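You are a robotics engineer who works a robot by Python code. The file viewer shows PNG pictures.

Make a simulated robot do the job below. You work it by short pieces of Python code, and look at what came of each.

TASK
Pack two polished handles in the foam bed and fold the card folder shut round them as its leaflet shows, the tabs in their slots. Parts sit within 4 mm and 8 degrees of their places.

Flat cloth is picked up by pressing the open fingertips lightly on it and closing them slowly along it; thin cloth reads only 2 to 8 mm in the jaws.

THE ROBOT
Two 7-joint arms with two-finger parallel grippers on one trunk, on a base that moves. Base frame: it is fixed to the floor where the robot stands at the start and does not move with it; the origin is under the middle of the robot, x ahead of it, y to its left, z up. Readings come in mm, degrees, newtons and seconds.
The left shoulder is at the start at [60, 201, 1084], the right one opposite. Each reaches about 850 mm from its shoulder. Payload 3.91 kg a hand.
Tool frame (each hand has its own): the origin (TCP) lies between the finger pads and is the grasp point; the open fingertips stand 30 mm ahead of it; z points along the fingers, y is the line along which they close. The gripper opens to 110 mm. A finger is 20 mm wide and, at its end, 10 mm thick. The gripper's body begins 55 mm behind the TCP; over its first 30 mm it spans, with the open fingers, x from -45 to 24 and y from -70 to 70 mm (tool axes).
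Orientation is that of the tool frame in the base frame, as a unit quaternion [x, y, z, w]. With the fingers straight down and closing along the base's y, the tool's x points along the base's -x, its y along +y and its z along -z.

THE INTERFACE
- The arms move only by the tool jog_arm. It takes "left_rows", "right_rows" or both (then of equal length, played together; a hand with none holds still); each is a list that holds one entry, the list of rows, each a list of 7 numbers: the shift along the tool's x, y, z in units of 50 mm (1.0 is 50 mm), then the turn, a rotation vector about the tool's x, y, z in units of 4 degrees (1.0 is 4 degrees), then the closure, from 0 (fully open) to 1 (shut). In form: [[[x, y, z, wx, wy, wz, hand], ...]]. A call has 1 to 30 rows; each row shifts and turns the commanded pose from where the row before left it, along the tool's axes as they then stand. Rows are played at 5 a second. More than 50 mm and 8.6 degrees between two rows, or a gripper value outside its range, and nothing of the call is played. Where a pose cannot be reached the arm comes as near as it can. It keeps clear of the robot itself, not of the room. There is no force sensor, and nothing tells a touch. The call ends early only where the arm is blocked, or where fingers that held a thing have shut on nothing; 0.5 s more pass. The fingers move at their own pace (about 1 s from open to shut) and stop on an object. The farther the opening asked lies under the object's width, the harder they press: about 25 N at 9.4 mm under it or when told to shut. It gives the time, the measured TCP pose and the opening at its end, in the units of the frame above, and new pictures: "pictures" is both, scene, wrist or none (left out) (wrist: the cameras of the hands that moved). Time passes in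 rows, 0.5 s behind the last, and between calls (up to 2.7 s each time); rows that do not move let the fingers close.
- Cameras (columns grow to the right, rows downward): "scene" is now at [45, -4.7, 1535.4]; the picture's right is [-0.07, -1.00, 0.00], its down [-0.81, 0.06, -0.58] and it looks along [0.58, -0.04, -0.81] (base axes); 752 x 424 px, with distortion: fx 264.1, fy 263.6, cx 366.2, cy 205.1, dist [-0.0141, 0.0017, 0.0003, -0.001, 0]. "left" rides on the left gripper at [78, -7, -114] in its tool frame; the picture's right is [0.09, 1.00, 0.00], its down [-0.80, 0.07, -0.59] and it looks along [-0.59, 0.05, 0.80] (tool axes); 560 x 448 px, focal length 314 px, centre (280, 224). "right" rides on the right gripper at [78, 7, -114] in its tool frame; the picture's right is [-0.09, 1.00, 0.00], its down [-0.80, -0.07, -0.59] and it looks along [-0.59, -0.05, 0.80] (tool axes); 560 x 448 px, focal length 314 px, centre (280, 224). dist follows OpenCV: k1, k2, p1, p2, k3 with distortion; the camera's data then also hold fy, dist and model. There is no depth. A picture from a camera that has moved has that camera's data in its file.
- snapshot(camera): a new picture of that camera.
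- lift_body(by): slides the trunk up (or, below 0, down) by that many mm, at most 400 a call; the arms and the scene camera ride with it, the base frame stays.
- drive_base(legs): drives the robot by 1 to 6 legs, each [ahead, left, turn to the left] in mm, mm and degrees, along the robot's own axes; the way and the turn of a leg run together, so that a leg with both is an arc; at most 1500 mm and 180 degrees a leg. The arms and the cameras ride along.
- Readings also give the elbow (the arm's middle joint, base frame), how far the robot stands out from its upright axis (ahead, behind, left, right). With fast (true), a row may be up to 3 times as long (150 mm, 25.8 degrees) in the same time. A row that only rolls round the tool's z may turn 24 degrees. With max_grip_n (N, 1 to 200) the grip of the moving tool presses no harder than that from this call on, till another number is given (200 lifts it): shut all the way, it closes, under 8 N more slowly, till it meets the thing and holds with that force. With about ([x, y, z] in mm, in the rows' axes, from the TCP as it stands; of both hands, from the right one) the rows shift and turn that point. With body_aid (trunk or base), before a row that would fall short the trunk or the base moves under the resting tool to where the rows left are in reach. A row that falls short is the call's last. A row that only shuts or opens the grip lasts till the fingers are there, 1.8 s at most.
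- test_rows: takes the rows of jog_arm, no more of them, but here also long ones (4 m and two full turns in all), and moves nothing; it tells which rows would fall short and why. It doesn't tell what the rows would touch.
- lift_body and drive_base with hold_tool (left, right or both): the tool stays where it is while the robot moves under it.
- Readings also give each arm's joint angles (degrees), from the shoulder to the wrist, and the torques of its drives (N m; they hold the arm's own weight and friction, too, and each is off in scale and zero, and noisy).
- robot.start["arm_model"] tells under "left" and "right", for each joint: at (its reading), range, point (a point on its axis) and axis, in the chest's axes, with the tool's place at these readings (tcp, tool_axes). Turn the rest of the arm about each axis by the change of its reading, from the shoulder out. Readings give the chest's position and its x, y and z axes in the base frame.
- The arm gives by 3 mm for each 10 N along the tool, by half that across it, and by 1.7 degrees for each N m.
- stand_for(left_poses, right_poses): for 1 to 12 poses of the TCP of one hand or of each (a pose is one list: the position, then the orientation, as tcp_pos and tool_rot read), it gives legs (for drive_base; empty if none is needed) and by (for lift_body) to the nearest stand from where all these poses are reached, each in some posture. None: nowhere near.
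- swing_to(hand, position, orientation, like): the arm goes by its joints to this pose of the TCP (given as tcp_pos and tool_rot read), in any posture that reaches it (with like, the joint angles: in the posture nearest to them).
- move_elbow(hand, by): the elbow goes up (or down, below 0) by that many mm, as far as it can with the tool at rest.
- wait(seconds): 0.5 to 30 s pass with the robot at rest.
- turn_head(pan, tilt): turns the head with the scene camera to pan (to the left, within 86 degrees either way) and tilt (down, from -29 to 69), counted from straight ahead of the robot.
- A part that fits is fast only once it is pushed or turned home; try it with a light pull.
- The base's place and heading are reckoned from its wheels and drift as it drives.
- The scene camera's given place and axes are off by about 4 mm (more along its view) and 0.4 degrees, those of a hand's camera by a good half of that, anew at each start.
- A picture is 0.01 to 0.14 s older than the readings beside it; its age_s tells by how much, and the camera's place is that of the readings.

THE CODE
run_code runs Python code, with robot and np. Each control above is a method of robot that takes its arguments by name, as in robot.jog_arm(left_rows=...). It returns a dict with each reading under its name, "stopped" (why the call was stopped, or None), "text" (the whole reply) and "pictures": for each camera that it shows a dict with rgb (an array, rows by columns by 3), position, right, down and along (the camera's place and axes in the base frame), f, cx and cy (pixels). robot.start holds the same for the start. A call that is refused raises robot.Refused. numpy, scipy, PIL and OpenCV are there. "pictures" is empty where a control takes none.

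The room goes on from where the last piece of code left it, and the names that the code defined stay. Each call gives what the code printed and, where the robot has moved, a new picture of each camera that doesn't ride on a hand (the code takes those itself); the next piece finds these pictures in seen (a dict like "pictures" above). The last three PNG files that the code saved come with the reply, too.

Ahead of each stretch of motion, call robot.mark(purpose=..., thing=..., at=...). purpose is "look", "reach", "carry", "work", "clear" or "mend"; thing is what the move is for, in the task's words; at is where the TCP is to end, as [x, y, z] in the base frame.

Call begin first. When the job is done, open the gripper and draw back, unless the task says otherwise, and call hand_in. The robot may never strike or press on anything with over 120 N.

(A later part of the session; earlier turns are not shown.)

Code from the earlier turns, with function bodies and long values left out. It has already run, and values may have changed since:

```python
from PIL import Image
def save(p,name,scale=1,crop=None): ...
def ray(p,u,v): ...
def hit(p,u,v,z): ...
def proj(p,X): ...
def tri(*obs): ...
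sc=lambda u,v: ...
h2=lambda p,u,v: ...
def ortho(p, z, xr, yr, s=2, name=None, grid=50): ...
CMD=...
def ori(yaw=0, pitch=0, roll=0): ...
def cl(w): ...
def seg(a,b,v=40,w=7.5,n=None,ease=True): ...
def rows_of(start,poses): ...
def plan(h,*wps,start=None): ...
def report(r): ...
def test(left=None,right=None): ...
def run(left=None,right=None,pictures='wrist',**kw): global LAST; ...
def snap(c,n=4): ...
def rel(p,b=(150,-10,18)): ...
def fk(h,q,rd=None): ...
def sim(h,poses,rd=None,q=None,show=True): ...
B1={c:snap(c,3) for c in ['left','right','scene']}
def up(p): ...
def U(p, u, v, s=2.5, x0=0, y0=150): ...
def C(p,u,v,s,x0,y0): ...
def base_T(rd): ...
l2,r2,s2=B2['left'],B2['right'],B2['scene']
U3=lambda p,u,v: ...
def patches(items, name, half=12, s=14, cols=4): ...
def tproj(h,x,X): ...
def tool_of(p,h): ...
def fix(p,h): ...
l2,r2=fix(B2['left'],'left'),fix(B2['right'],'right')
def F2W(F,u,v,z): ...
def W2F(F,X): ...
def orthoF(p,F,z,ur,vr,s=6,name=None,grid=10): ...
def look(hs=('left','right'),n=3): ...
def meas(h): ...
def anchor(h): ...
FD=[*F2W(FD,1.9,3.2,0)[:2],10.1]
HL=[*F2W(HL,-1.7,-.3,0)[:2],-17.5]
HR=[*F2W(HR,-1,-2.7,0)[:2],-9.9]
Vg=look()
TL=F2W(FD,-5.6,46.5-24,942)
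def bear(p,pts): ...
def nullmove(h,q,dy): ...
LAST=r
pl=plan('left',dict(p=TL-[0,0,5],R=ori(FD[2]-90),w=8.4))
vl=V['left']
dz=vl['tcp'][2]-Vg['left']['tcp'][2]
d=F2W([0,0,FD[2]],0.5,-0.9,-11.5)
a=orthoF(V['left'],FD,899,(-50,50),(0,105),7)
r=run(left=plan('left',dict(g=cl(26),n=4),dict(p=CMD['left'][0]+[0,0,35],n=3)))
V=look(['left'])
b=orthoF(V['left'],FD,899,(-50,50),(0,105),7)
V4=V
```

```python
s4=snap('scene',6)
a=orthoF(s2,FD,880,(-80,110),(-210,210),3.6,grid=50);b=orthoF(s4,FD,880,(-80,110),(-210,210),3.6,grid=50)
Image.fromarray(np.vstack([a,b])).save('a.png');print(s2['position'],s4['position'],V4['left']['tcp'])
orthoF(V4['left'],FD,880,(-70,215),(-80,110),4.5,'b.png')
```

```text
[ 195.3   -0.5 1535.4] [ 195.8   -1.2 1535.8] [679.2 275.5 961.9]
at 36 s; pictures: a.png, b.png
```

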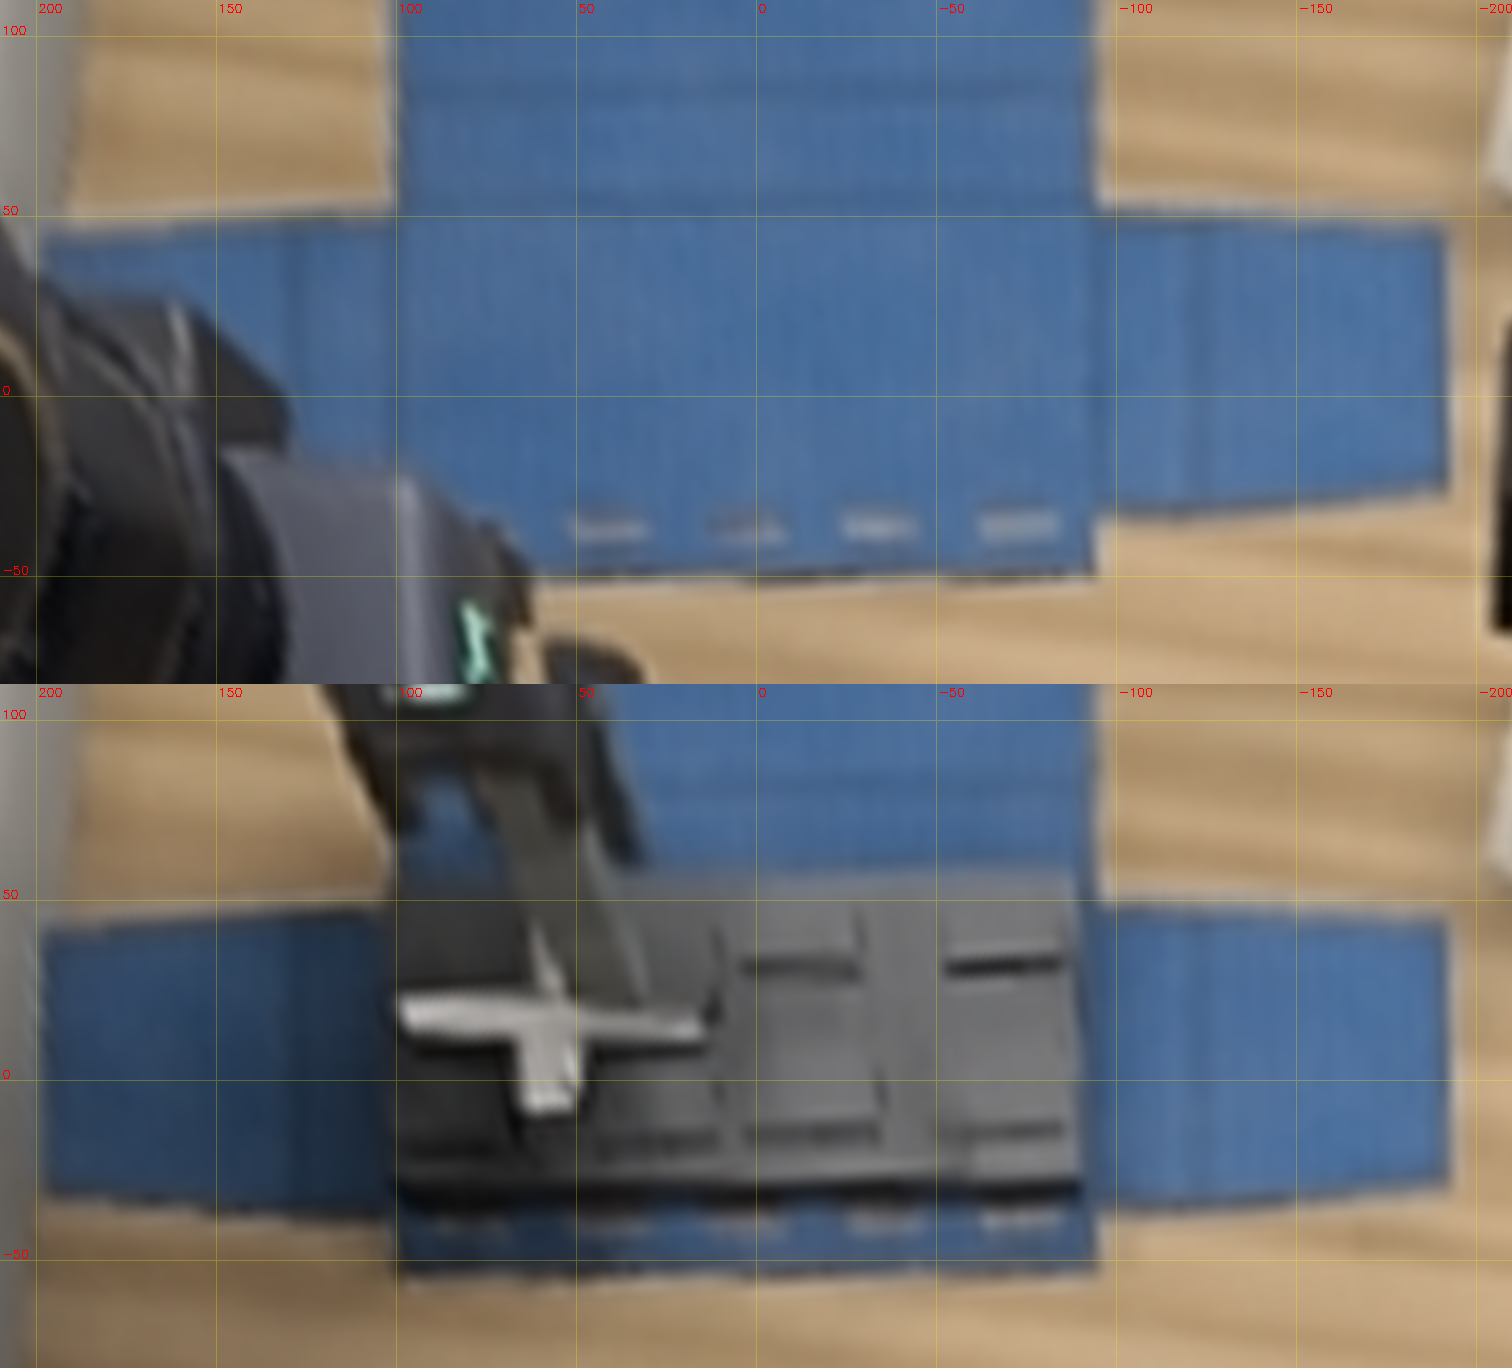

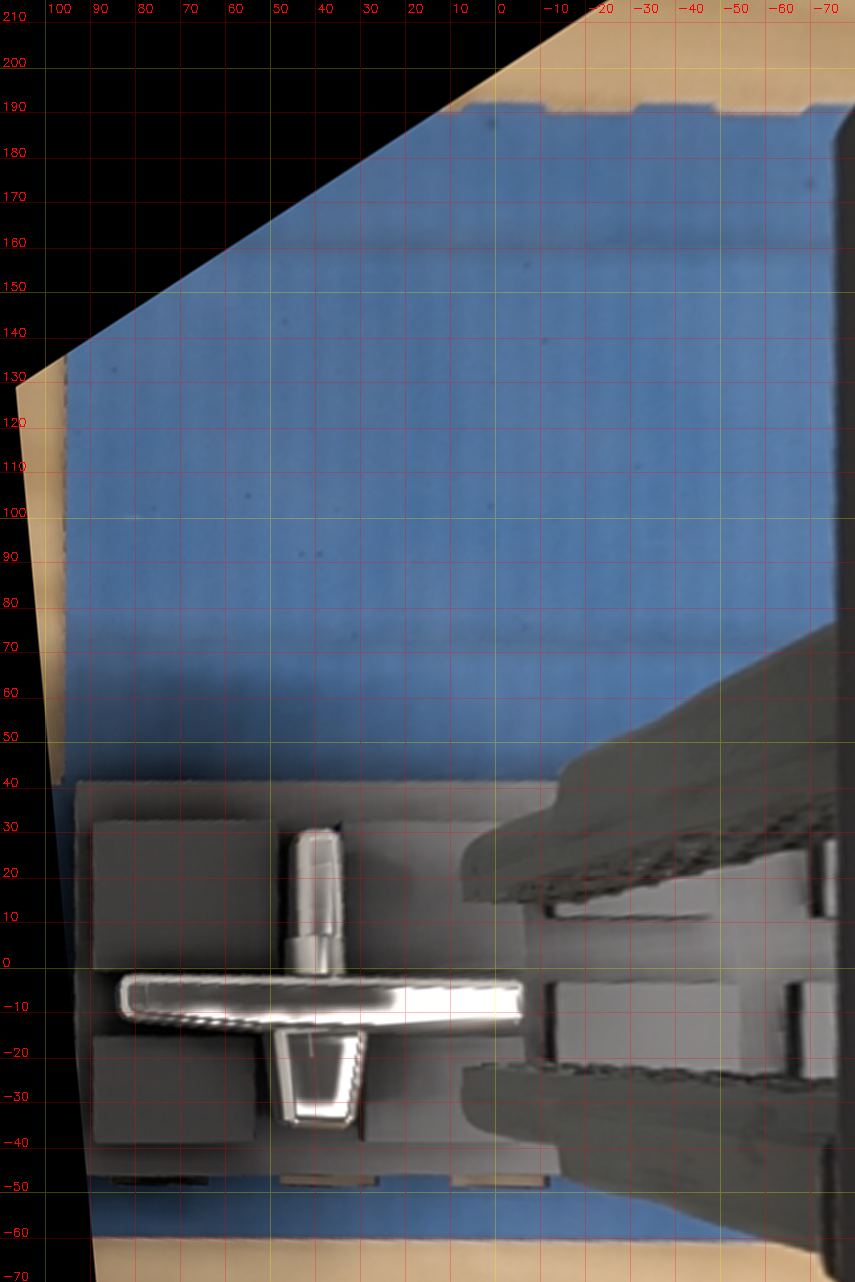

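```python
FD=[*F2W(FD,-3.3,0,0)[:2],10.1]
HR2=[*F2W(HR,-2.3,4.4,0)[:2],HR[2]-2.0]
GR=F2W(HR2,-4.6,0,910.8)
FW=[510,110,11]
pr=plan('right',dict(p=GR+[0,0,20],R=ori(90+HR2[2]),g=cl(76),n=5),dict(p=GR,n=3))
pl=plan('left',dict(p=F2W(FW,0,175,975),R=ori(FW[2]-90),g=cl(96),n=8))
o=sim('left',pl);print([e.round() for _,e,_ in o]);t=test(left=pl,right=pr)
```

```text
left q end [ 10.7  24.7  24.3 114.2 -37.4  54.  -59.5] elbow [ 238.6  365.9 1363.4] wrist [ 476.6  281.9 1180. ] min wall gap elbow -3
[array([ 380.,  351., 1275.]), array([ 363.,  357., 1290.]), array([ 342.,  363., 1306.]), array([ 319.,  367., 1321.]), array([ 295.,  369., 1335.]), array([ 272.,  369., 1348.]), array([ 253.,  368., 1357.]), array([ 239.,  366., 1363.])]
every row is in reach
at 36 s; pictures: scene
```

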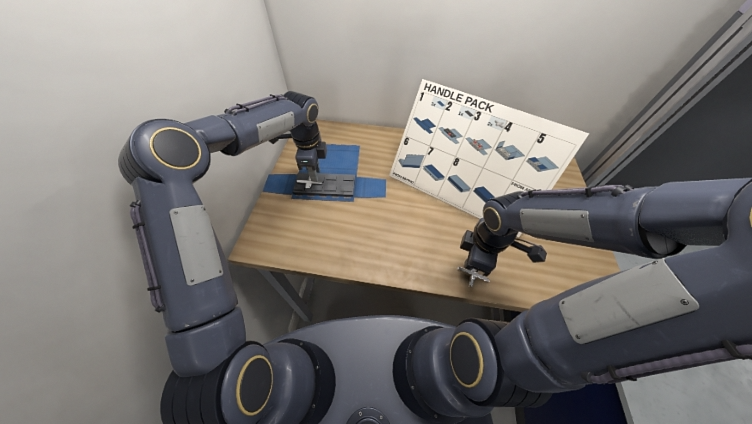

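```python
for dy in (0,-40,-60,-80,-100):
    q,e=nullmove('left',LAST['left_joint angles'],dy);print(dy,q,e);o=sim('left',pl,q=q)
q,e=nullmove('left',LAST['left_joint angles'],-75)
robot.mark(purpose='clear',thing='left handle',at=pl[-1][0].tolist())
r=robot.move_elbow(hand='left',by=float(e[2]-LAST['left_elbow'][2])+4);LAST=r;report(r);print(r['left_elbow'])
o=sim('left',pl)
```

```text
0 [ -0.7  55.2  22.3  66.5 -40.   71.3 -66. ] [ 390.9  344.9 1266.2]
left q end [ 10.7  24.7  24.3 114.2 -37.4  54.  -59.5] elbow [ 238.6  365.9 1363.4] wrist [ 476.6  281.9 1180. ] min wall gap elbow -3
-40 [-10.1  53.4   4.   66.5 -24.9  66.7 -73.7] [ 393.   304.9 1289.4]
left q end [ -7.5  23.    2.  114.2 -27.4  49.6 -68.3] elbow [ 243.1  325.9 1382.1] wrist [ 476.6  281.9 1180. ] min wall gap elbow 38
-60 [-14.6  53.4  -4.5  66.5 -17.7  65.3 -77.7] [ 394.7  284.9 1296.5]
left q end [-16.   23.2  -8.2 114.2 -22.5  48.1 -72.6] elbow [ 245.9  307.6 1388.4] wrist [ 476.6  281.9 1180. ] min wall gap elbow 57
-80 [-18.9  53.9 -12.7  66.5 -10.5  64.4 -81.7] [ 396.8  264.9 1301. ]
left q end [-24.1  24.  -18.1 114.2 -17.4  46.9 -77.3] elbow [ 249.1  288.8 1393.3] wrist [ 476.6  281.9 1180. ] min wall gap elbow 76
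-100 [-23.   54.9 -20.6  66.5  -3.3  63.9 -85.8] [ 399.3  244.9 1303.2]
left q end [-31.9  25.3 -27.8 114.2 -11.7  45.9 -82.3] elbow [ 252.9  268.8 1397.1] wrist [ 476.6  281.8 1180. ] min wall gap elbow 96
t 37.6 stopped None
left [680.  275.2 961.5] err [-0.5 -0.7  1. ] rot [-0.1 -0.2  0.1] w 25.4 q [-16.1, 53.5, -7.4, 66.5, -15.0, 64.9, -79.3]
right [ 497.1 -185.4  946.4] err [-0.6  0.6  0.2] rot [0.1 0.  0.1] w 0.0 q [5.8, 4.8, -6.6, 137.7, -32.0, 37.5, -48.9]
[393.5, 280.4, 1302.1]
left q end [-18.9  23.3 -11.8 114.2 -20.7  47.7 -74.3] elbow [ 246.8  300.6 1390.2] wrist [ 476.6  281.9 1180. ] min wall gap elbow 64
at 38 s; pictures: scene
```

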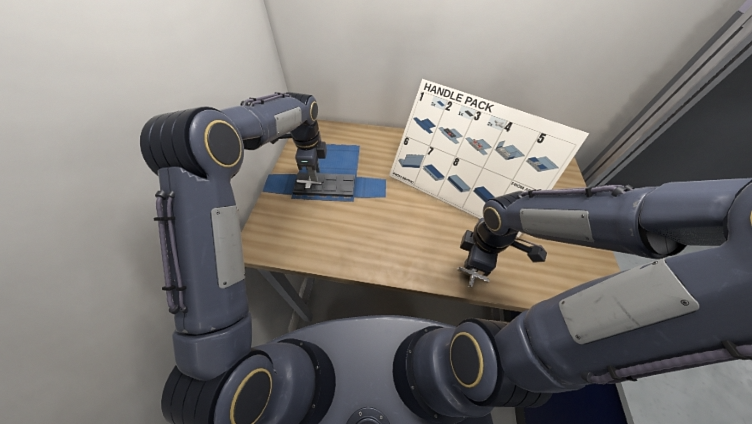

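```python
robot.mark(purpose='mend',thing='right handle',at=GR.tolist())
r=run(left=pl,right=pr)
V=look(['right']);a=orthoF(V['right'],HR2,888,(-55,50),(-50,55),7);print(V['right']['tcp'],r['left_elbow'])
r=run(right=plan('right',dict(g=1,n=5)),max_grip_n=30)
Vg=look(['right']);b=orthoF(Vg['right'],HR2,888,(-55,50),(-50,55),7);GRm=meas('right');print(GRm[0])
Image.fromarray(np.hstack([a,b])).save('a.png')
```

```text
t 39.6 stopped None
left [476.3 282.2 973.8] err [-0.3  0.4 -1.2] rot [-0.1 -0.2 -0.3] w 95.6 q [-17.6, 23.1, -10.3, 114.5, -21.6, 47.6, -73.9]
right [ 485.8 -208.9  911.3] err [-0.8 -1.1  0.5] rot [ 0.2 -0.  -0. ] w 75.7 q [9.9, 9.7, -11.4, 140.8, -38.5, 27.5, -47.0]
[ 485.3 -208.   911.5] [244.9, 304.8, 1390.6]
t 41.4 stopped None
left [477.  283.1 973.4] err [ 0.4  1.3 -1.6] rot [-0.   0.2 -0.3] w 95.6 q [-17.6, 23.2, -10.3, 114.3, -21.5, 47.8, -73.9]
right [ 486.2 -209.2  911.1] err [-0.4 -1.4  0.3] rot [ 0.1 -0.1 -0.1] w 59.3 q [10.0, 9.6, -11.4, 140.9, -38.7, 27.2, -47.0]
[ 486.4 -208.7  910.7]
at 41 s; pictures: scene, a.png
```

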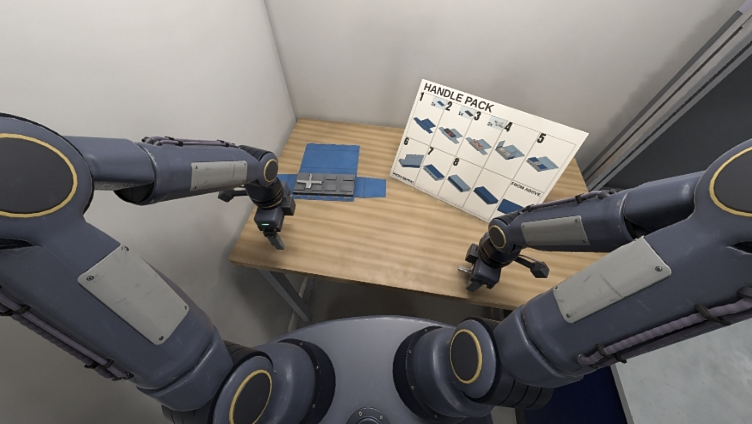

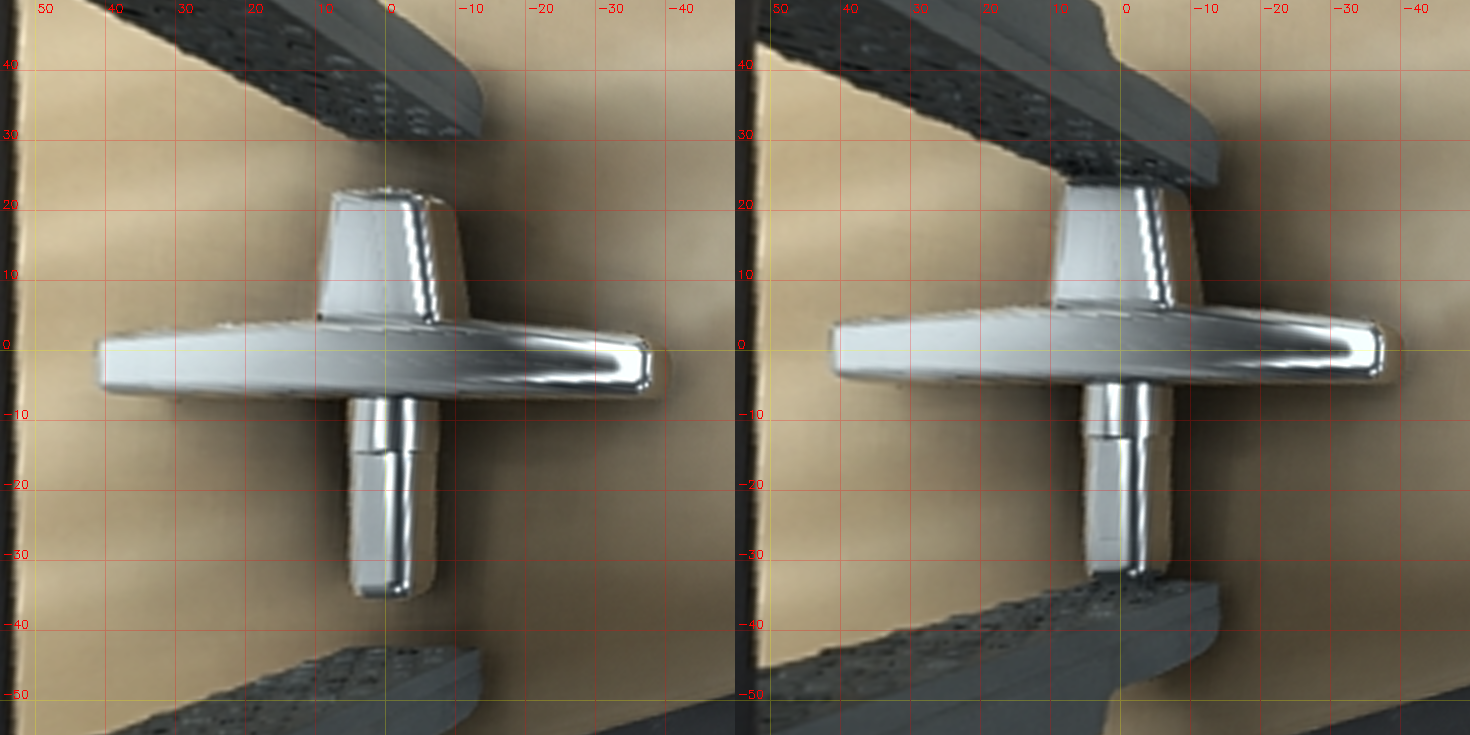

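```python
TR=F2W(FD,0,-47.5,936)
robot.mark(purpose='carry',thing='right handle',at=(TR-[0,0,9]).tolist())
pr=plan('right',dict(p=GR+[3,6,22],n=3),dict(p=TR+[-60,-120,4],R=ori(90+FD[2]-4),v=38,ease=False),dict(p=TR,R=ori(90+FD[2]),n=5))
r=run(right=pr)
V=look(['right']);vr=V['right'];print(vr['tcp'])
dz=vr['tcp'][2]-Vg['right']['tcp'][2]
a=orthoF(vr,FD,896,(-60,55),(-110,5),6.5);b=orthoF(vr,FD,890+dz,(-60,55),(-110,5),6.5)
Image.fromarray(np.hstack([a,b])).save('a.png');save(up(vr),'r.png',2.5,(0,150,560,448))
```

```text
t 45.4 stopped None
left [476.8 284.2 973.9] err [ 0.2  2.4 -1.1] rot [-0.2 -0.  -0.3] w 95.6 q [-17.7, 23.0, -10.3, 114.5, -21.6, 47.8, -73.8]
right [692.7 208.4 936.7] err [-1.7  0.3  0.7] rot [-0.1  0.1  0.1] w 59.3 q [-21.2, 66.8, 9.4, 54.8, -28.5, 70.4, -44.2]
[692.7 207.8 937.4]
at 45 s; pictures: scene, a.png, r.png
```

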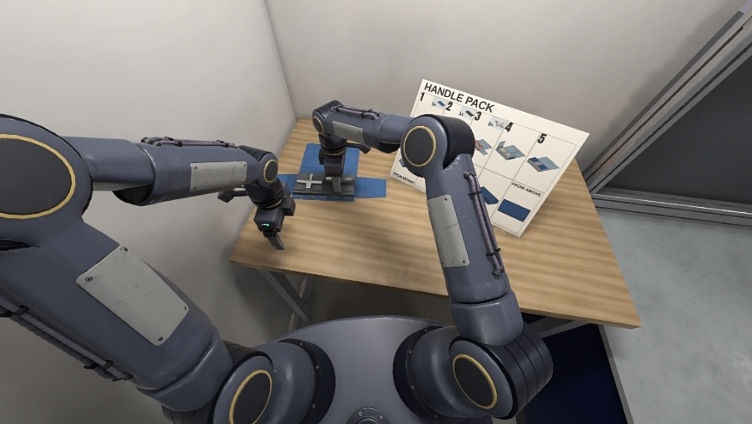

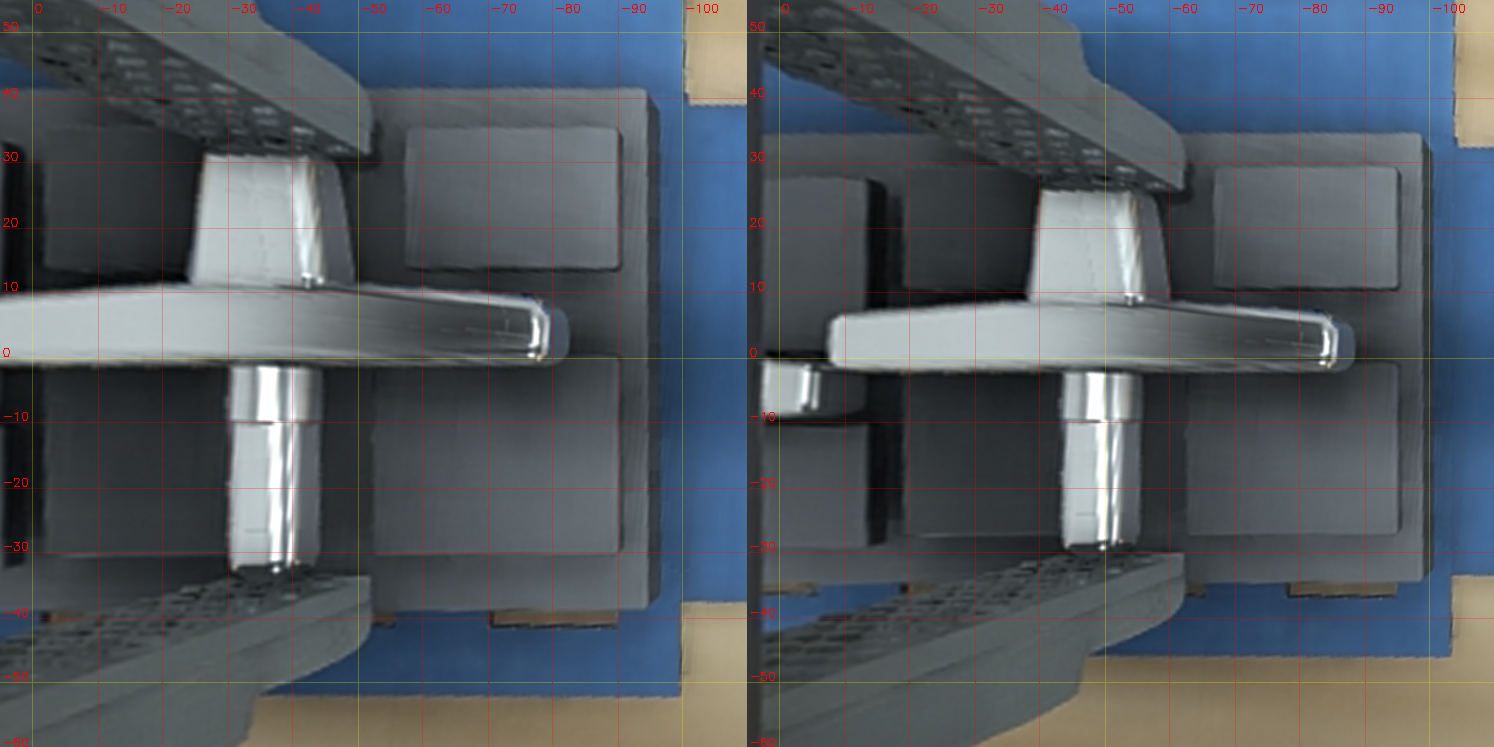

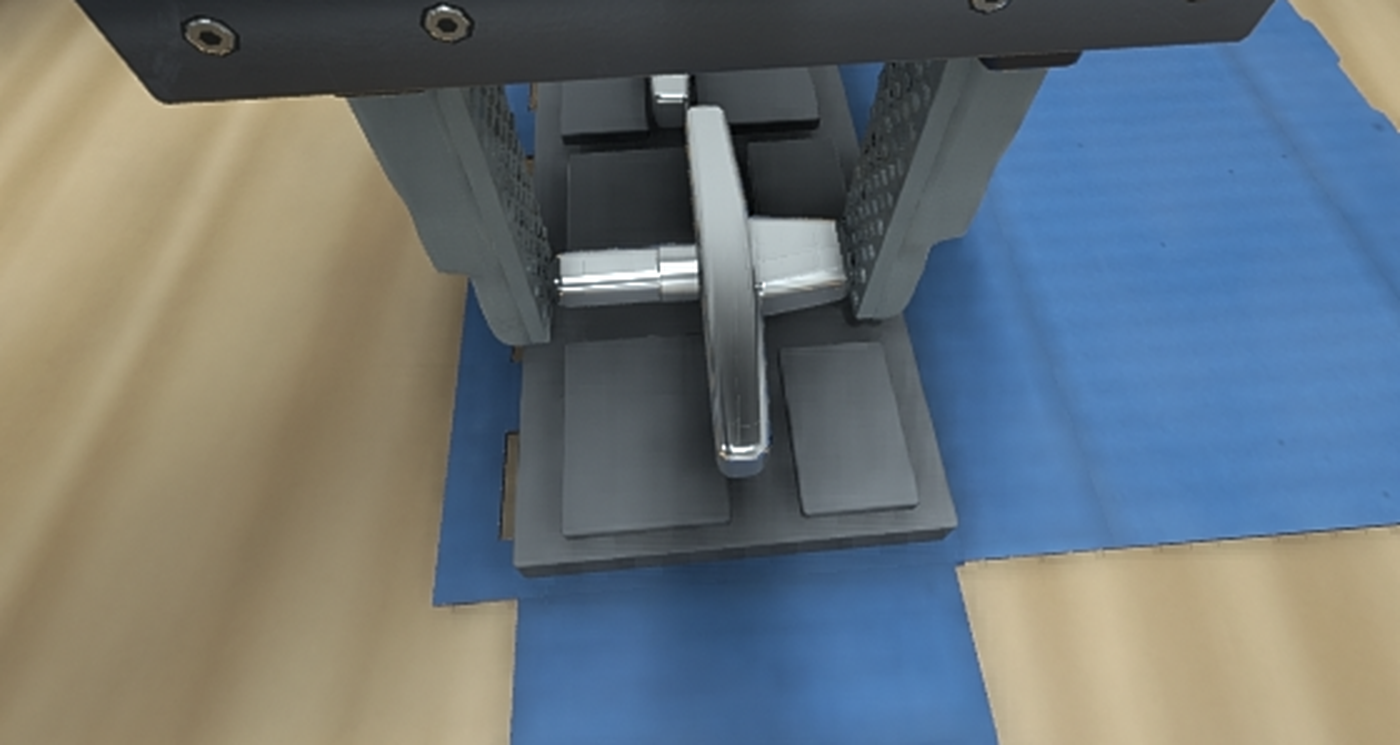

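```python
d=F2W([0,0,FD[2]],3.8,0,-9.3)
r=run(right=plan('right',dict(p=CMD['right'][0]+d*[1,1,.4],n=2),dict(p=CMD['right'][0]+d,n=2)))
V=look(['right']);vr=V['right'];print(vr['tcp'])
dz=vr['tcp'][2]-Vg['right']['tcp'][2]
a=orthoF(vr,FD,896,(-60,55),(-110,5),6.5);b=orthoF(vr,FD,890+dz,(-60,55),(-110,5),6.5)
Image.fromarray(np.hstack([a,b])).save('a.png')
```

```text
t 46.4 stopped None
left [476.6 284.2 974.1] err [-0.   2.4 -0.9] rot [-0.2 -0.  -0.3] w 95.6 q [-17.7, 23.0, -10.3, 114.5, -21.6, 47.7, -73.8]
right [697.8 207.2 929.5] err [-0.3 -1.6  2.8] rot [-0.  -0.   0.1] w 59.3 q [-20.9, 68.0, 9.3, 53.5, -28.6, 70.3, -44.8]
[697.3 209.5 929.6]
at 46 s; pictures: scene, a.png
```

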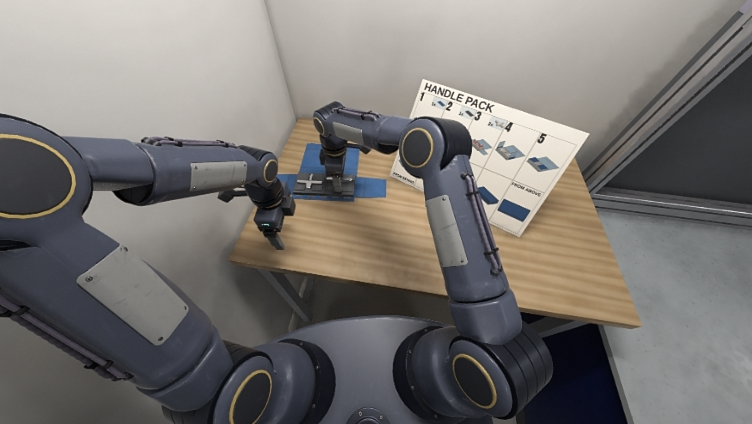

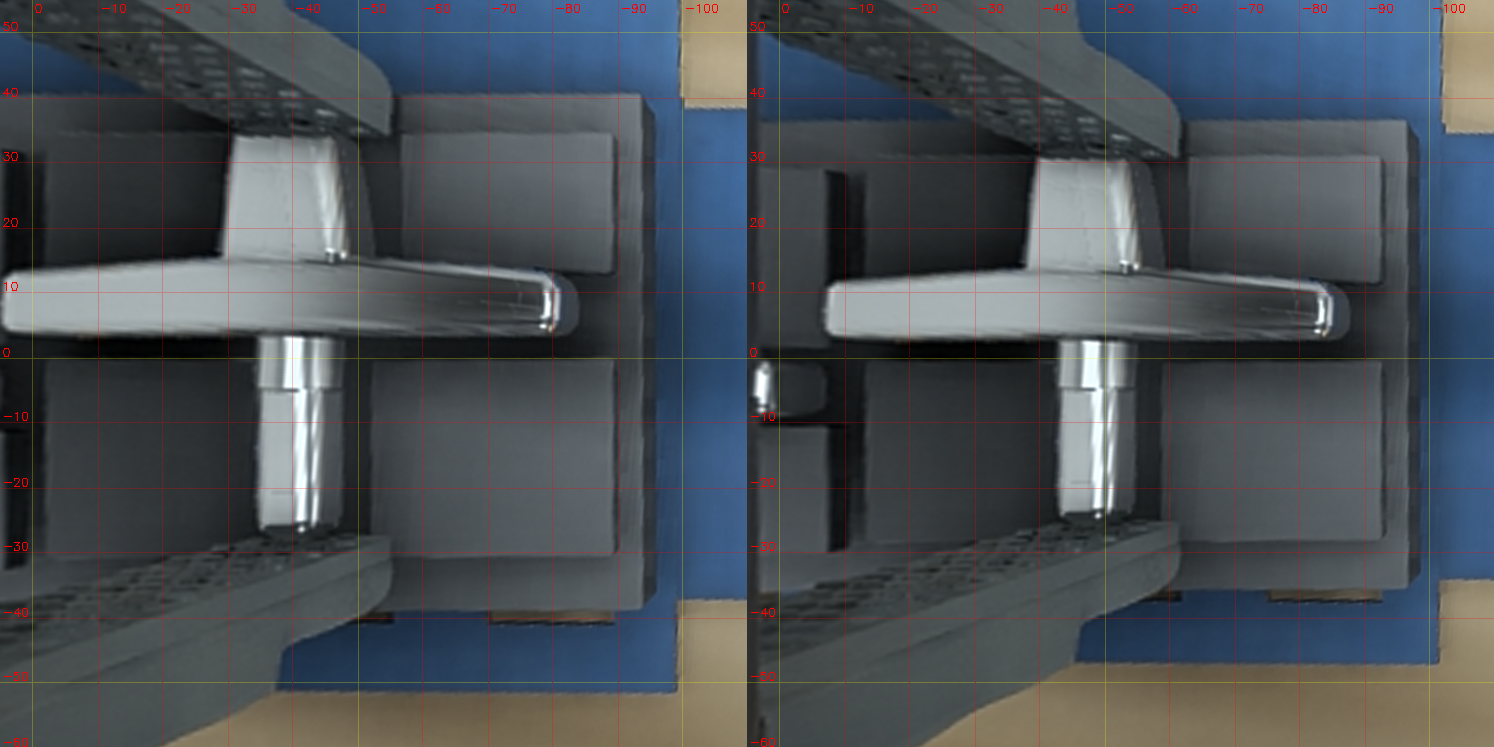

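```python
d=F2W([0,0,FD[2]],-1.5,0,-1.0)
r=run(right=plan('right',dict(p=CMD['right'][0]+d,n=2)))
V=look(['right']);vr=V['right'];print(vr['tcp'],r['right_joint torques'])
dz=vr['tcp'][2]-Vg['right']['tcp'][2]
a=orthoF(vr,FD,896,(-60,55),(-110,5),6.5);b=orthoF(vr,FD,890+dz,(-60,55),(-110,5),6.5)
Image.fromarray(np.hstack([a,b])).save('a.png')
```

```text
t 47.0 stopped None
left [477.  284.3 973.7] err [ 0.4  2.5 -1.3] rot [-0.1  0.1 -0.3] w 95.6 q [-17.7, 23.1, -10.3, 114.4, -21.5, 47.7, -73.8]
right [697.6 207.2 929.5] err [ 1.  -1.4  3.8] rot [ 0.  -0.3  0. ] w 59.3 q [-20.9, 67.8, 9.2, 53.9, -28.7, 69.8, -44.5]
[696.7 207.8 930.3] [-7.36, -15.61, 2.21, -3.22, 0.53, 0.04, 0.02]
at 47 s; pictures: scene, a.png
```

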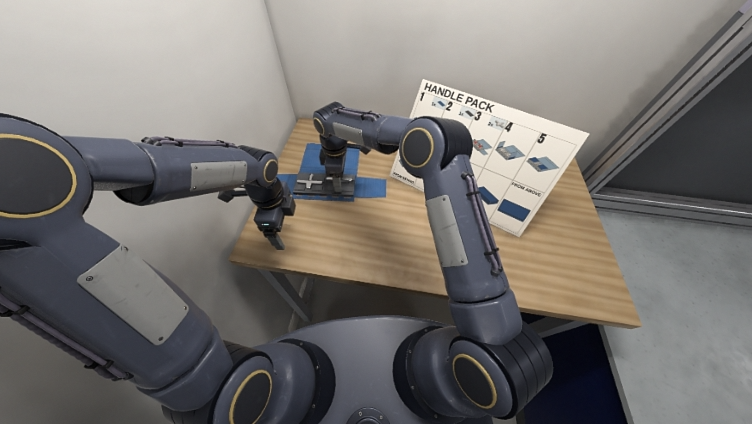

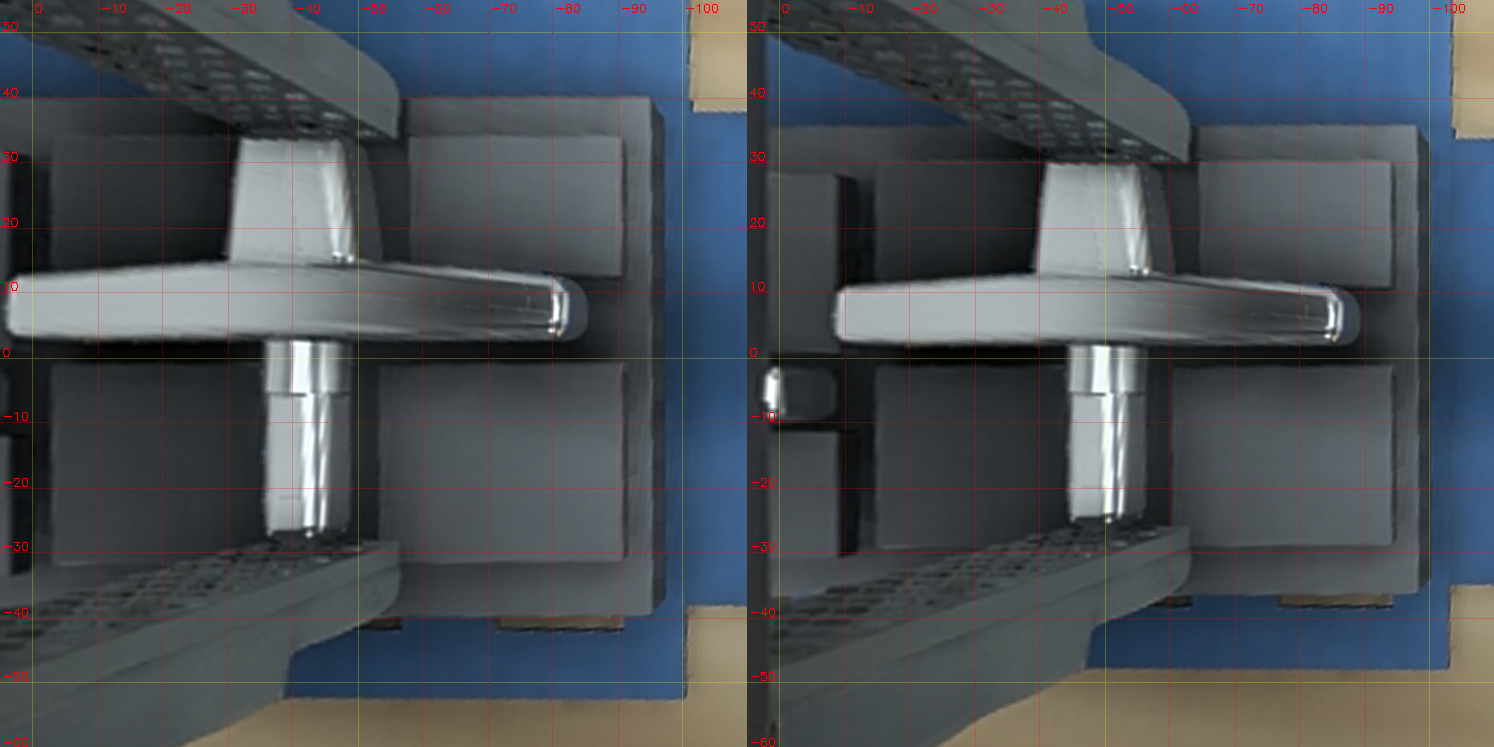

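```python
p=CMD['right'][0].copy()
r=run(right=plan('right',dict(p=[p[0],p[1],931.5],n=2),dict(n=1),dict(p=[p[0],p[1],926.8],n=2)))
V=look(['right']);vr=V['right'];print(vr['tcp'],r['right_joint torques'])
dz=vr['tcp'][2]-Vg['right']['tcp'][2]
a=orthoF(vr,FD,896,(-60,55),(-110,5),6.5);b=orthoF(vr,FD,890+dz,(-60,55),(-110,5),6.5)
Image.fromarray(np.hstack([a,b])).save('a.png')
```

```text
t 48.2 stopped None
left [476.8 284.4 974. ] err [ 0.2  2.6 -1. ] rot [-0.1  0.1 -0.3] w 95.6 q [-17.7, 23.0, -10.3, 114.5, -21.6, 47.8, -73.8]
right [697.1 210.3 928.2] err [0.5 1.7 1.4] rot [-0.   0.2  0.2] w 59.3 q [-20.9, 67.9, 9.3, 53.9, -28.5, 70.0, -44.6]
[696.4 208.5 929.1] [-5.98, -17.55, 2.13, -5.13, 0.0, -0.03, -0.03]
at 48 s; pictures: scene, a.png
```

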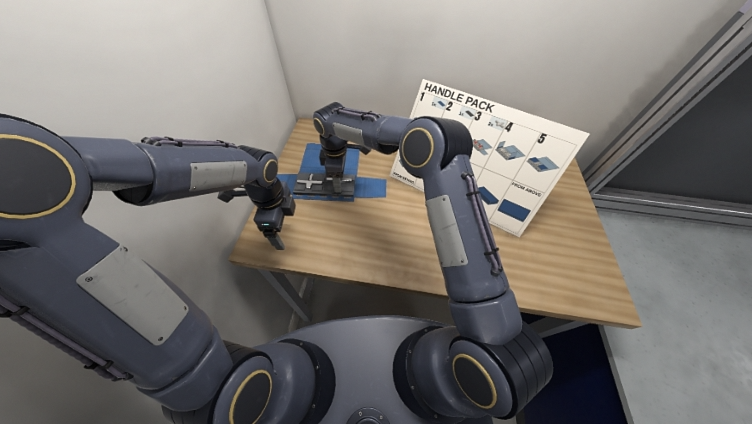

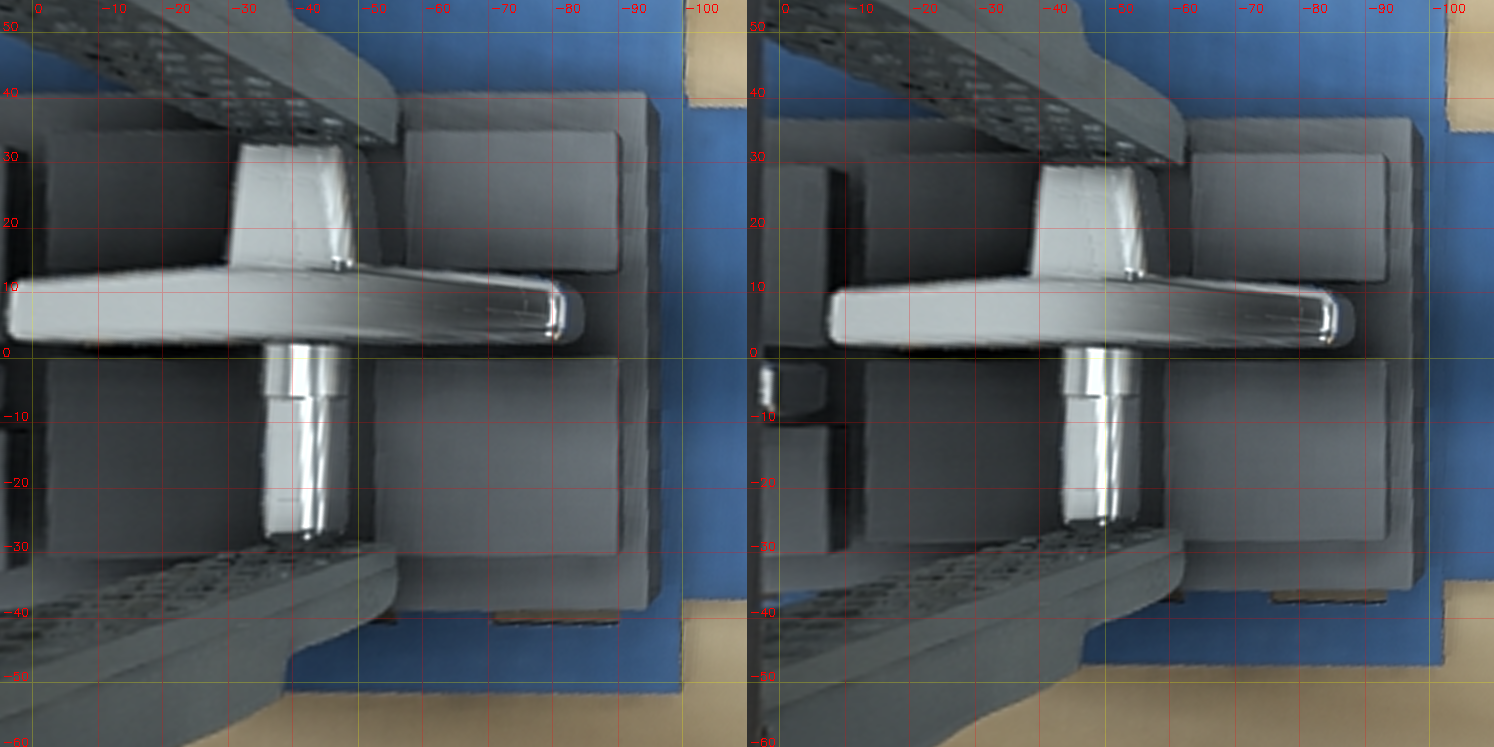

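```python
p=CMD['right'][0].copy()
robot.mark(purpose='clear',thing='right handle',at=(p+[0,0,33]).tolist())
r=run(right=plan('right',dict(p=p+[0,0,1.3],g=cl(64),n=3),dict(g=cl(74),n=2),dict(p=p+[0,0,33],g=cl(96),n=3)))
V=look(['right']);vr=V['right'];V5=V;print(vr['tcp'],r['right_joint torques'])
a=orthoF(vr,FD,897,(-60,55),(-130,60),7,'a.png');save(up(vr),'r.png',4,(130,160,430,400))
```

```text
t 51.5 stopped None
left [476.9 284.  974.1] err [ 0.3  2.2 -0.9] rot [-0.1  0.1 -0.3] w 95.6 q [-17.8, 23.0, -10.3, 114.5, -21.5, 47.8, -73.8]
right [695.9 207.4 960.5] err [-0.7 -1.2  0.7] rot [-0.2 -0.   0. ] w 96.5 q [-21.7, 65.2, 9.6, 53.3, -28.0, 73.2, -45.0]
[696.3 206.2 959.7] [-6.51, -18.84, 2.08, -5.03, 0.04, -0.05, -0.02]
at 52 s; pictures: scene, a.png, r.png
```

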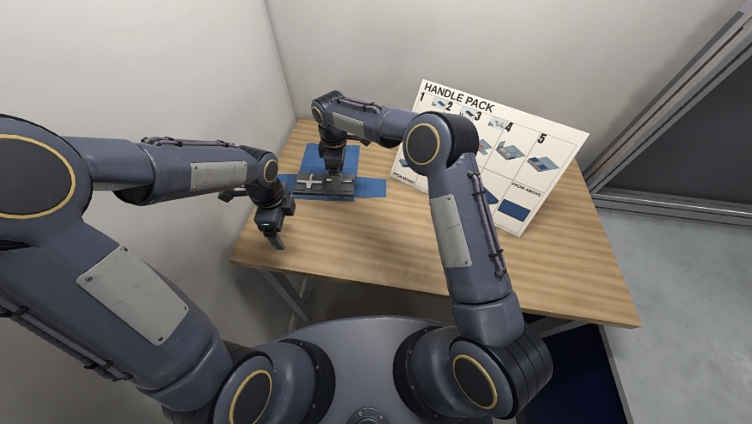

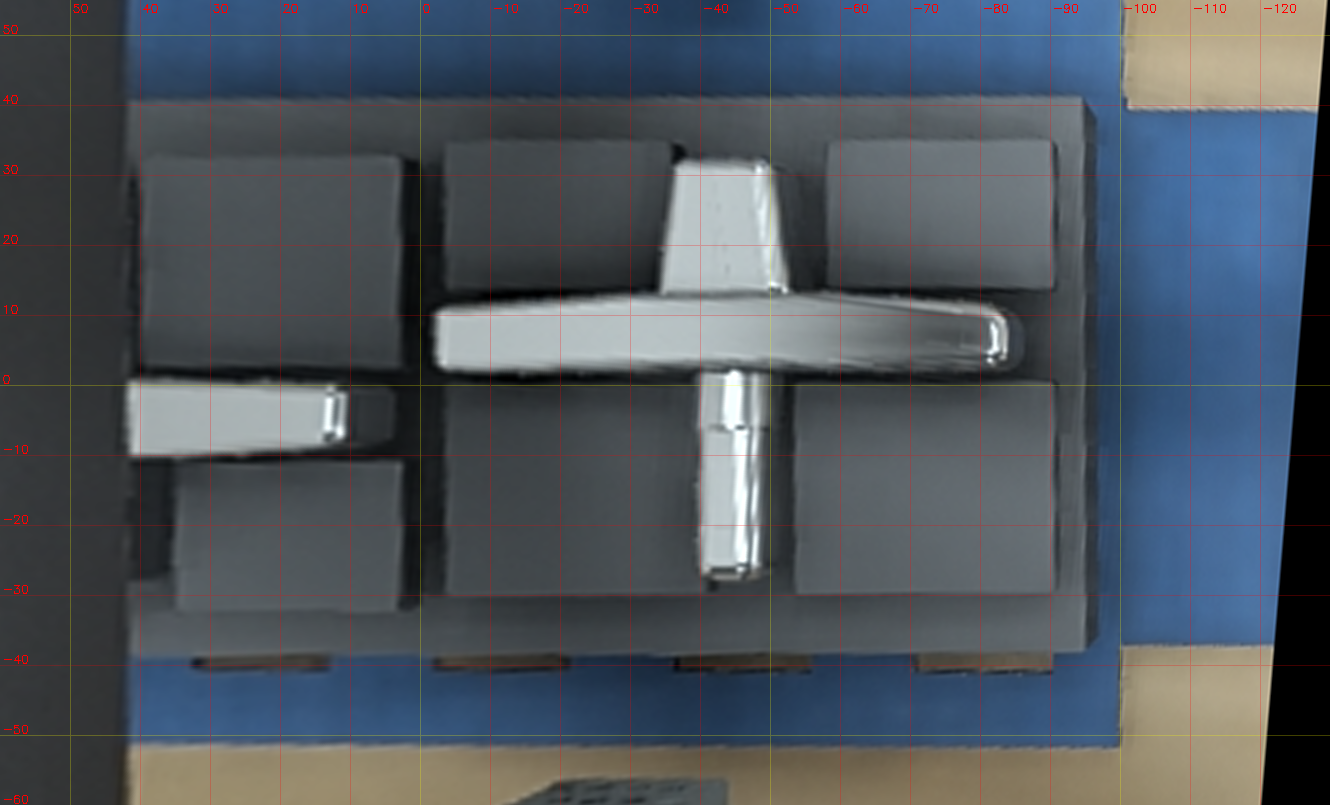

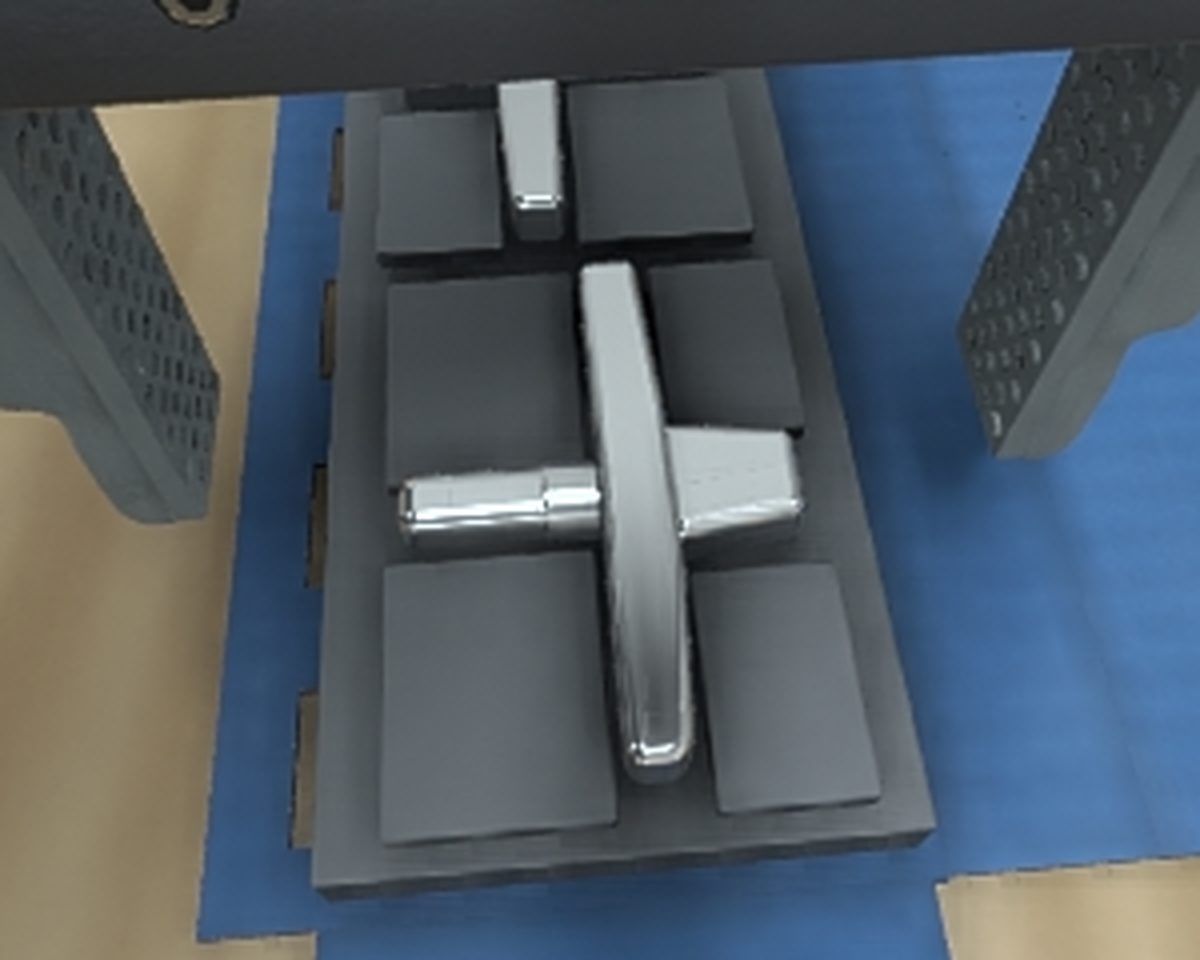

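```python
FD=[*F2W(FD,1.4,-.3,0)[:2],10.1]
TLc=tri((B1['scene'],338,51.3),(s2,422.3,78.8));print(TLc,W2F(FD,TLc[0]),W2F(FD,hit(*U3(r2,1641,352),880)))
print(tri((B1['scene'],476,68.5),(s4,589.5,134)),hit(s4,518.5,236,880))
PF=F2W(FD,0,-168,908.8)
pr=plan('right',dict(p=F2W(FD,0,-160,940),v=35),dict(p=PF+[0,0,6],n=2),dict(p=PF,n=2))
o=sim('right',pr)
robot.mark(purpose='reach',thing='right flap of the card folder',at=PF.tolist())
```

```text
(array([ 921.8,   19.5, 1144.6]), [1.5416955543609527, 1.5416955543609259]) [ 189.4 -272.8 1144.6] [  50.  -203.3  880. ]
(array([ 746.9, -358.7, 1167.5]), [0.9718635399130702, 0.9718635399128611]) [ 647.8 -333.5  880. ]
right q end [ -9.5  56.9   7.6  73.  -30.4  59.3 -50.4] elbow [ 543.4 -115.1 1273.2] wrist [ 717.    89.5 1113.8] min wall gap elbow 439
at 52 s; pictures: none, as the robot has not moved
```

```python
r=run(right=pr)
V=look(['right']);vr=V['right'];print(vr['tcp'],r['right_joint torques'])
a=orthoF(vr,FD,882,(-70,70),(-225,-100),7,'a.png');save(up(vr),'r.png',2.5,(0,150,560,448))
```

```text
t 53.5 stopped None
left [476.9 283.7 974.3] err [ 0.3  1.9 -0.7] rot [-0.1  0.1 -0.3] w 95.6 q [-17.8, 23.0, -10.3, 114.5, -21.5, 47.8, -73.8]
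right [717.3  87.1 908.9] err [ 0.4 -2.4  0.1] rot [-0.  -0.   0.2] w 96.5 q [-9.5, 56.3, 7.3, 73.5, -30.2, 59.1, -50.8]
[716.6  86.7 909.6] [-5.77, -14.97, 2.17, -4.41, -0.01, -0.07, -0.06]
at 54 s; pictures: scene, a.png, r.png
```

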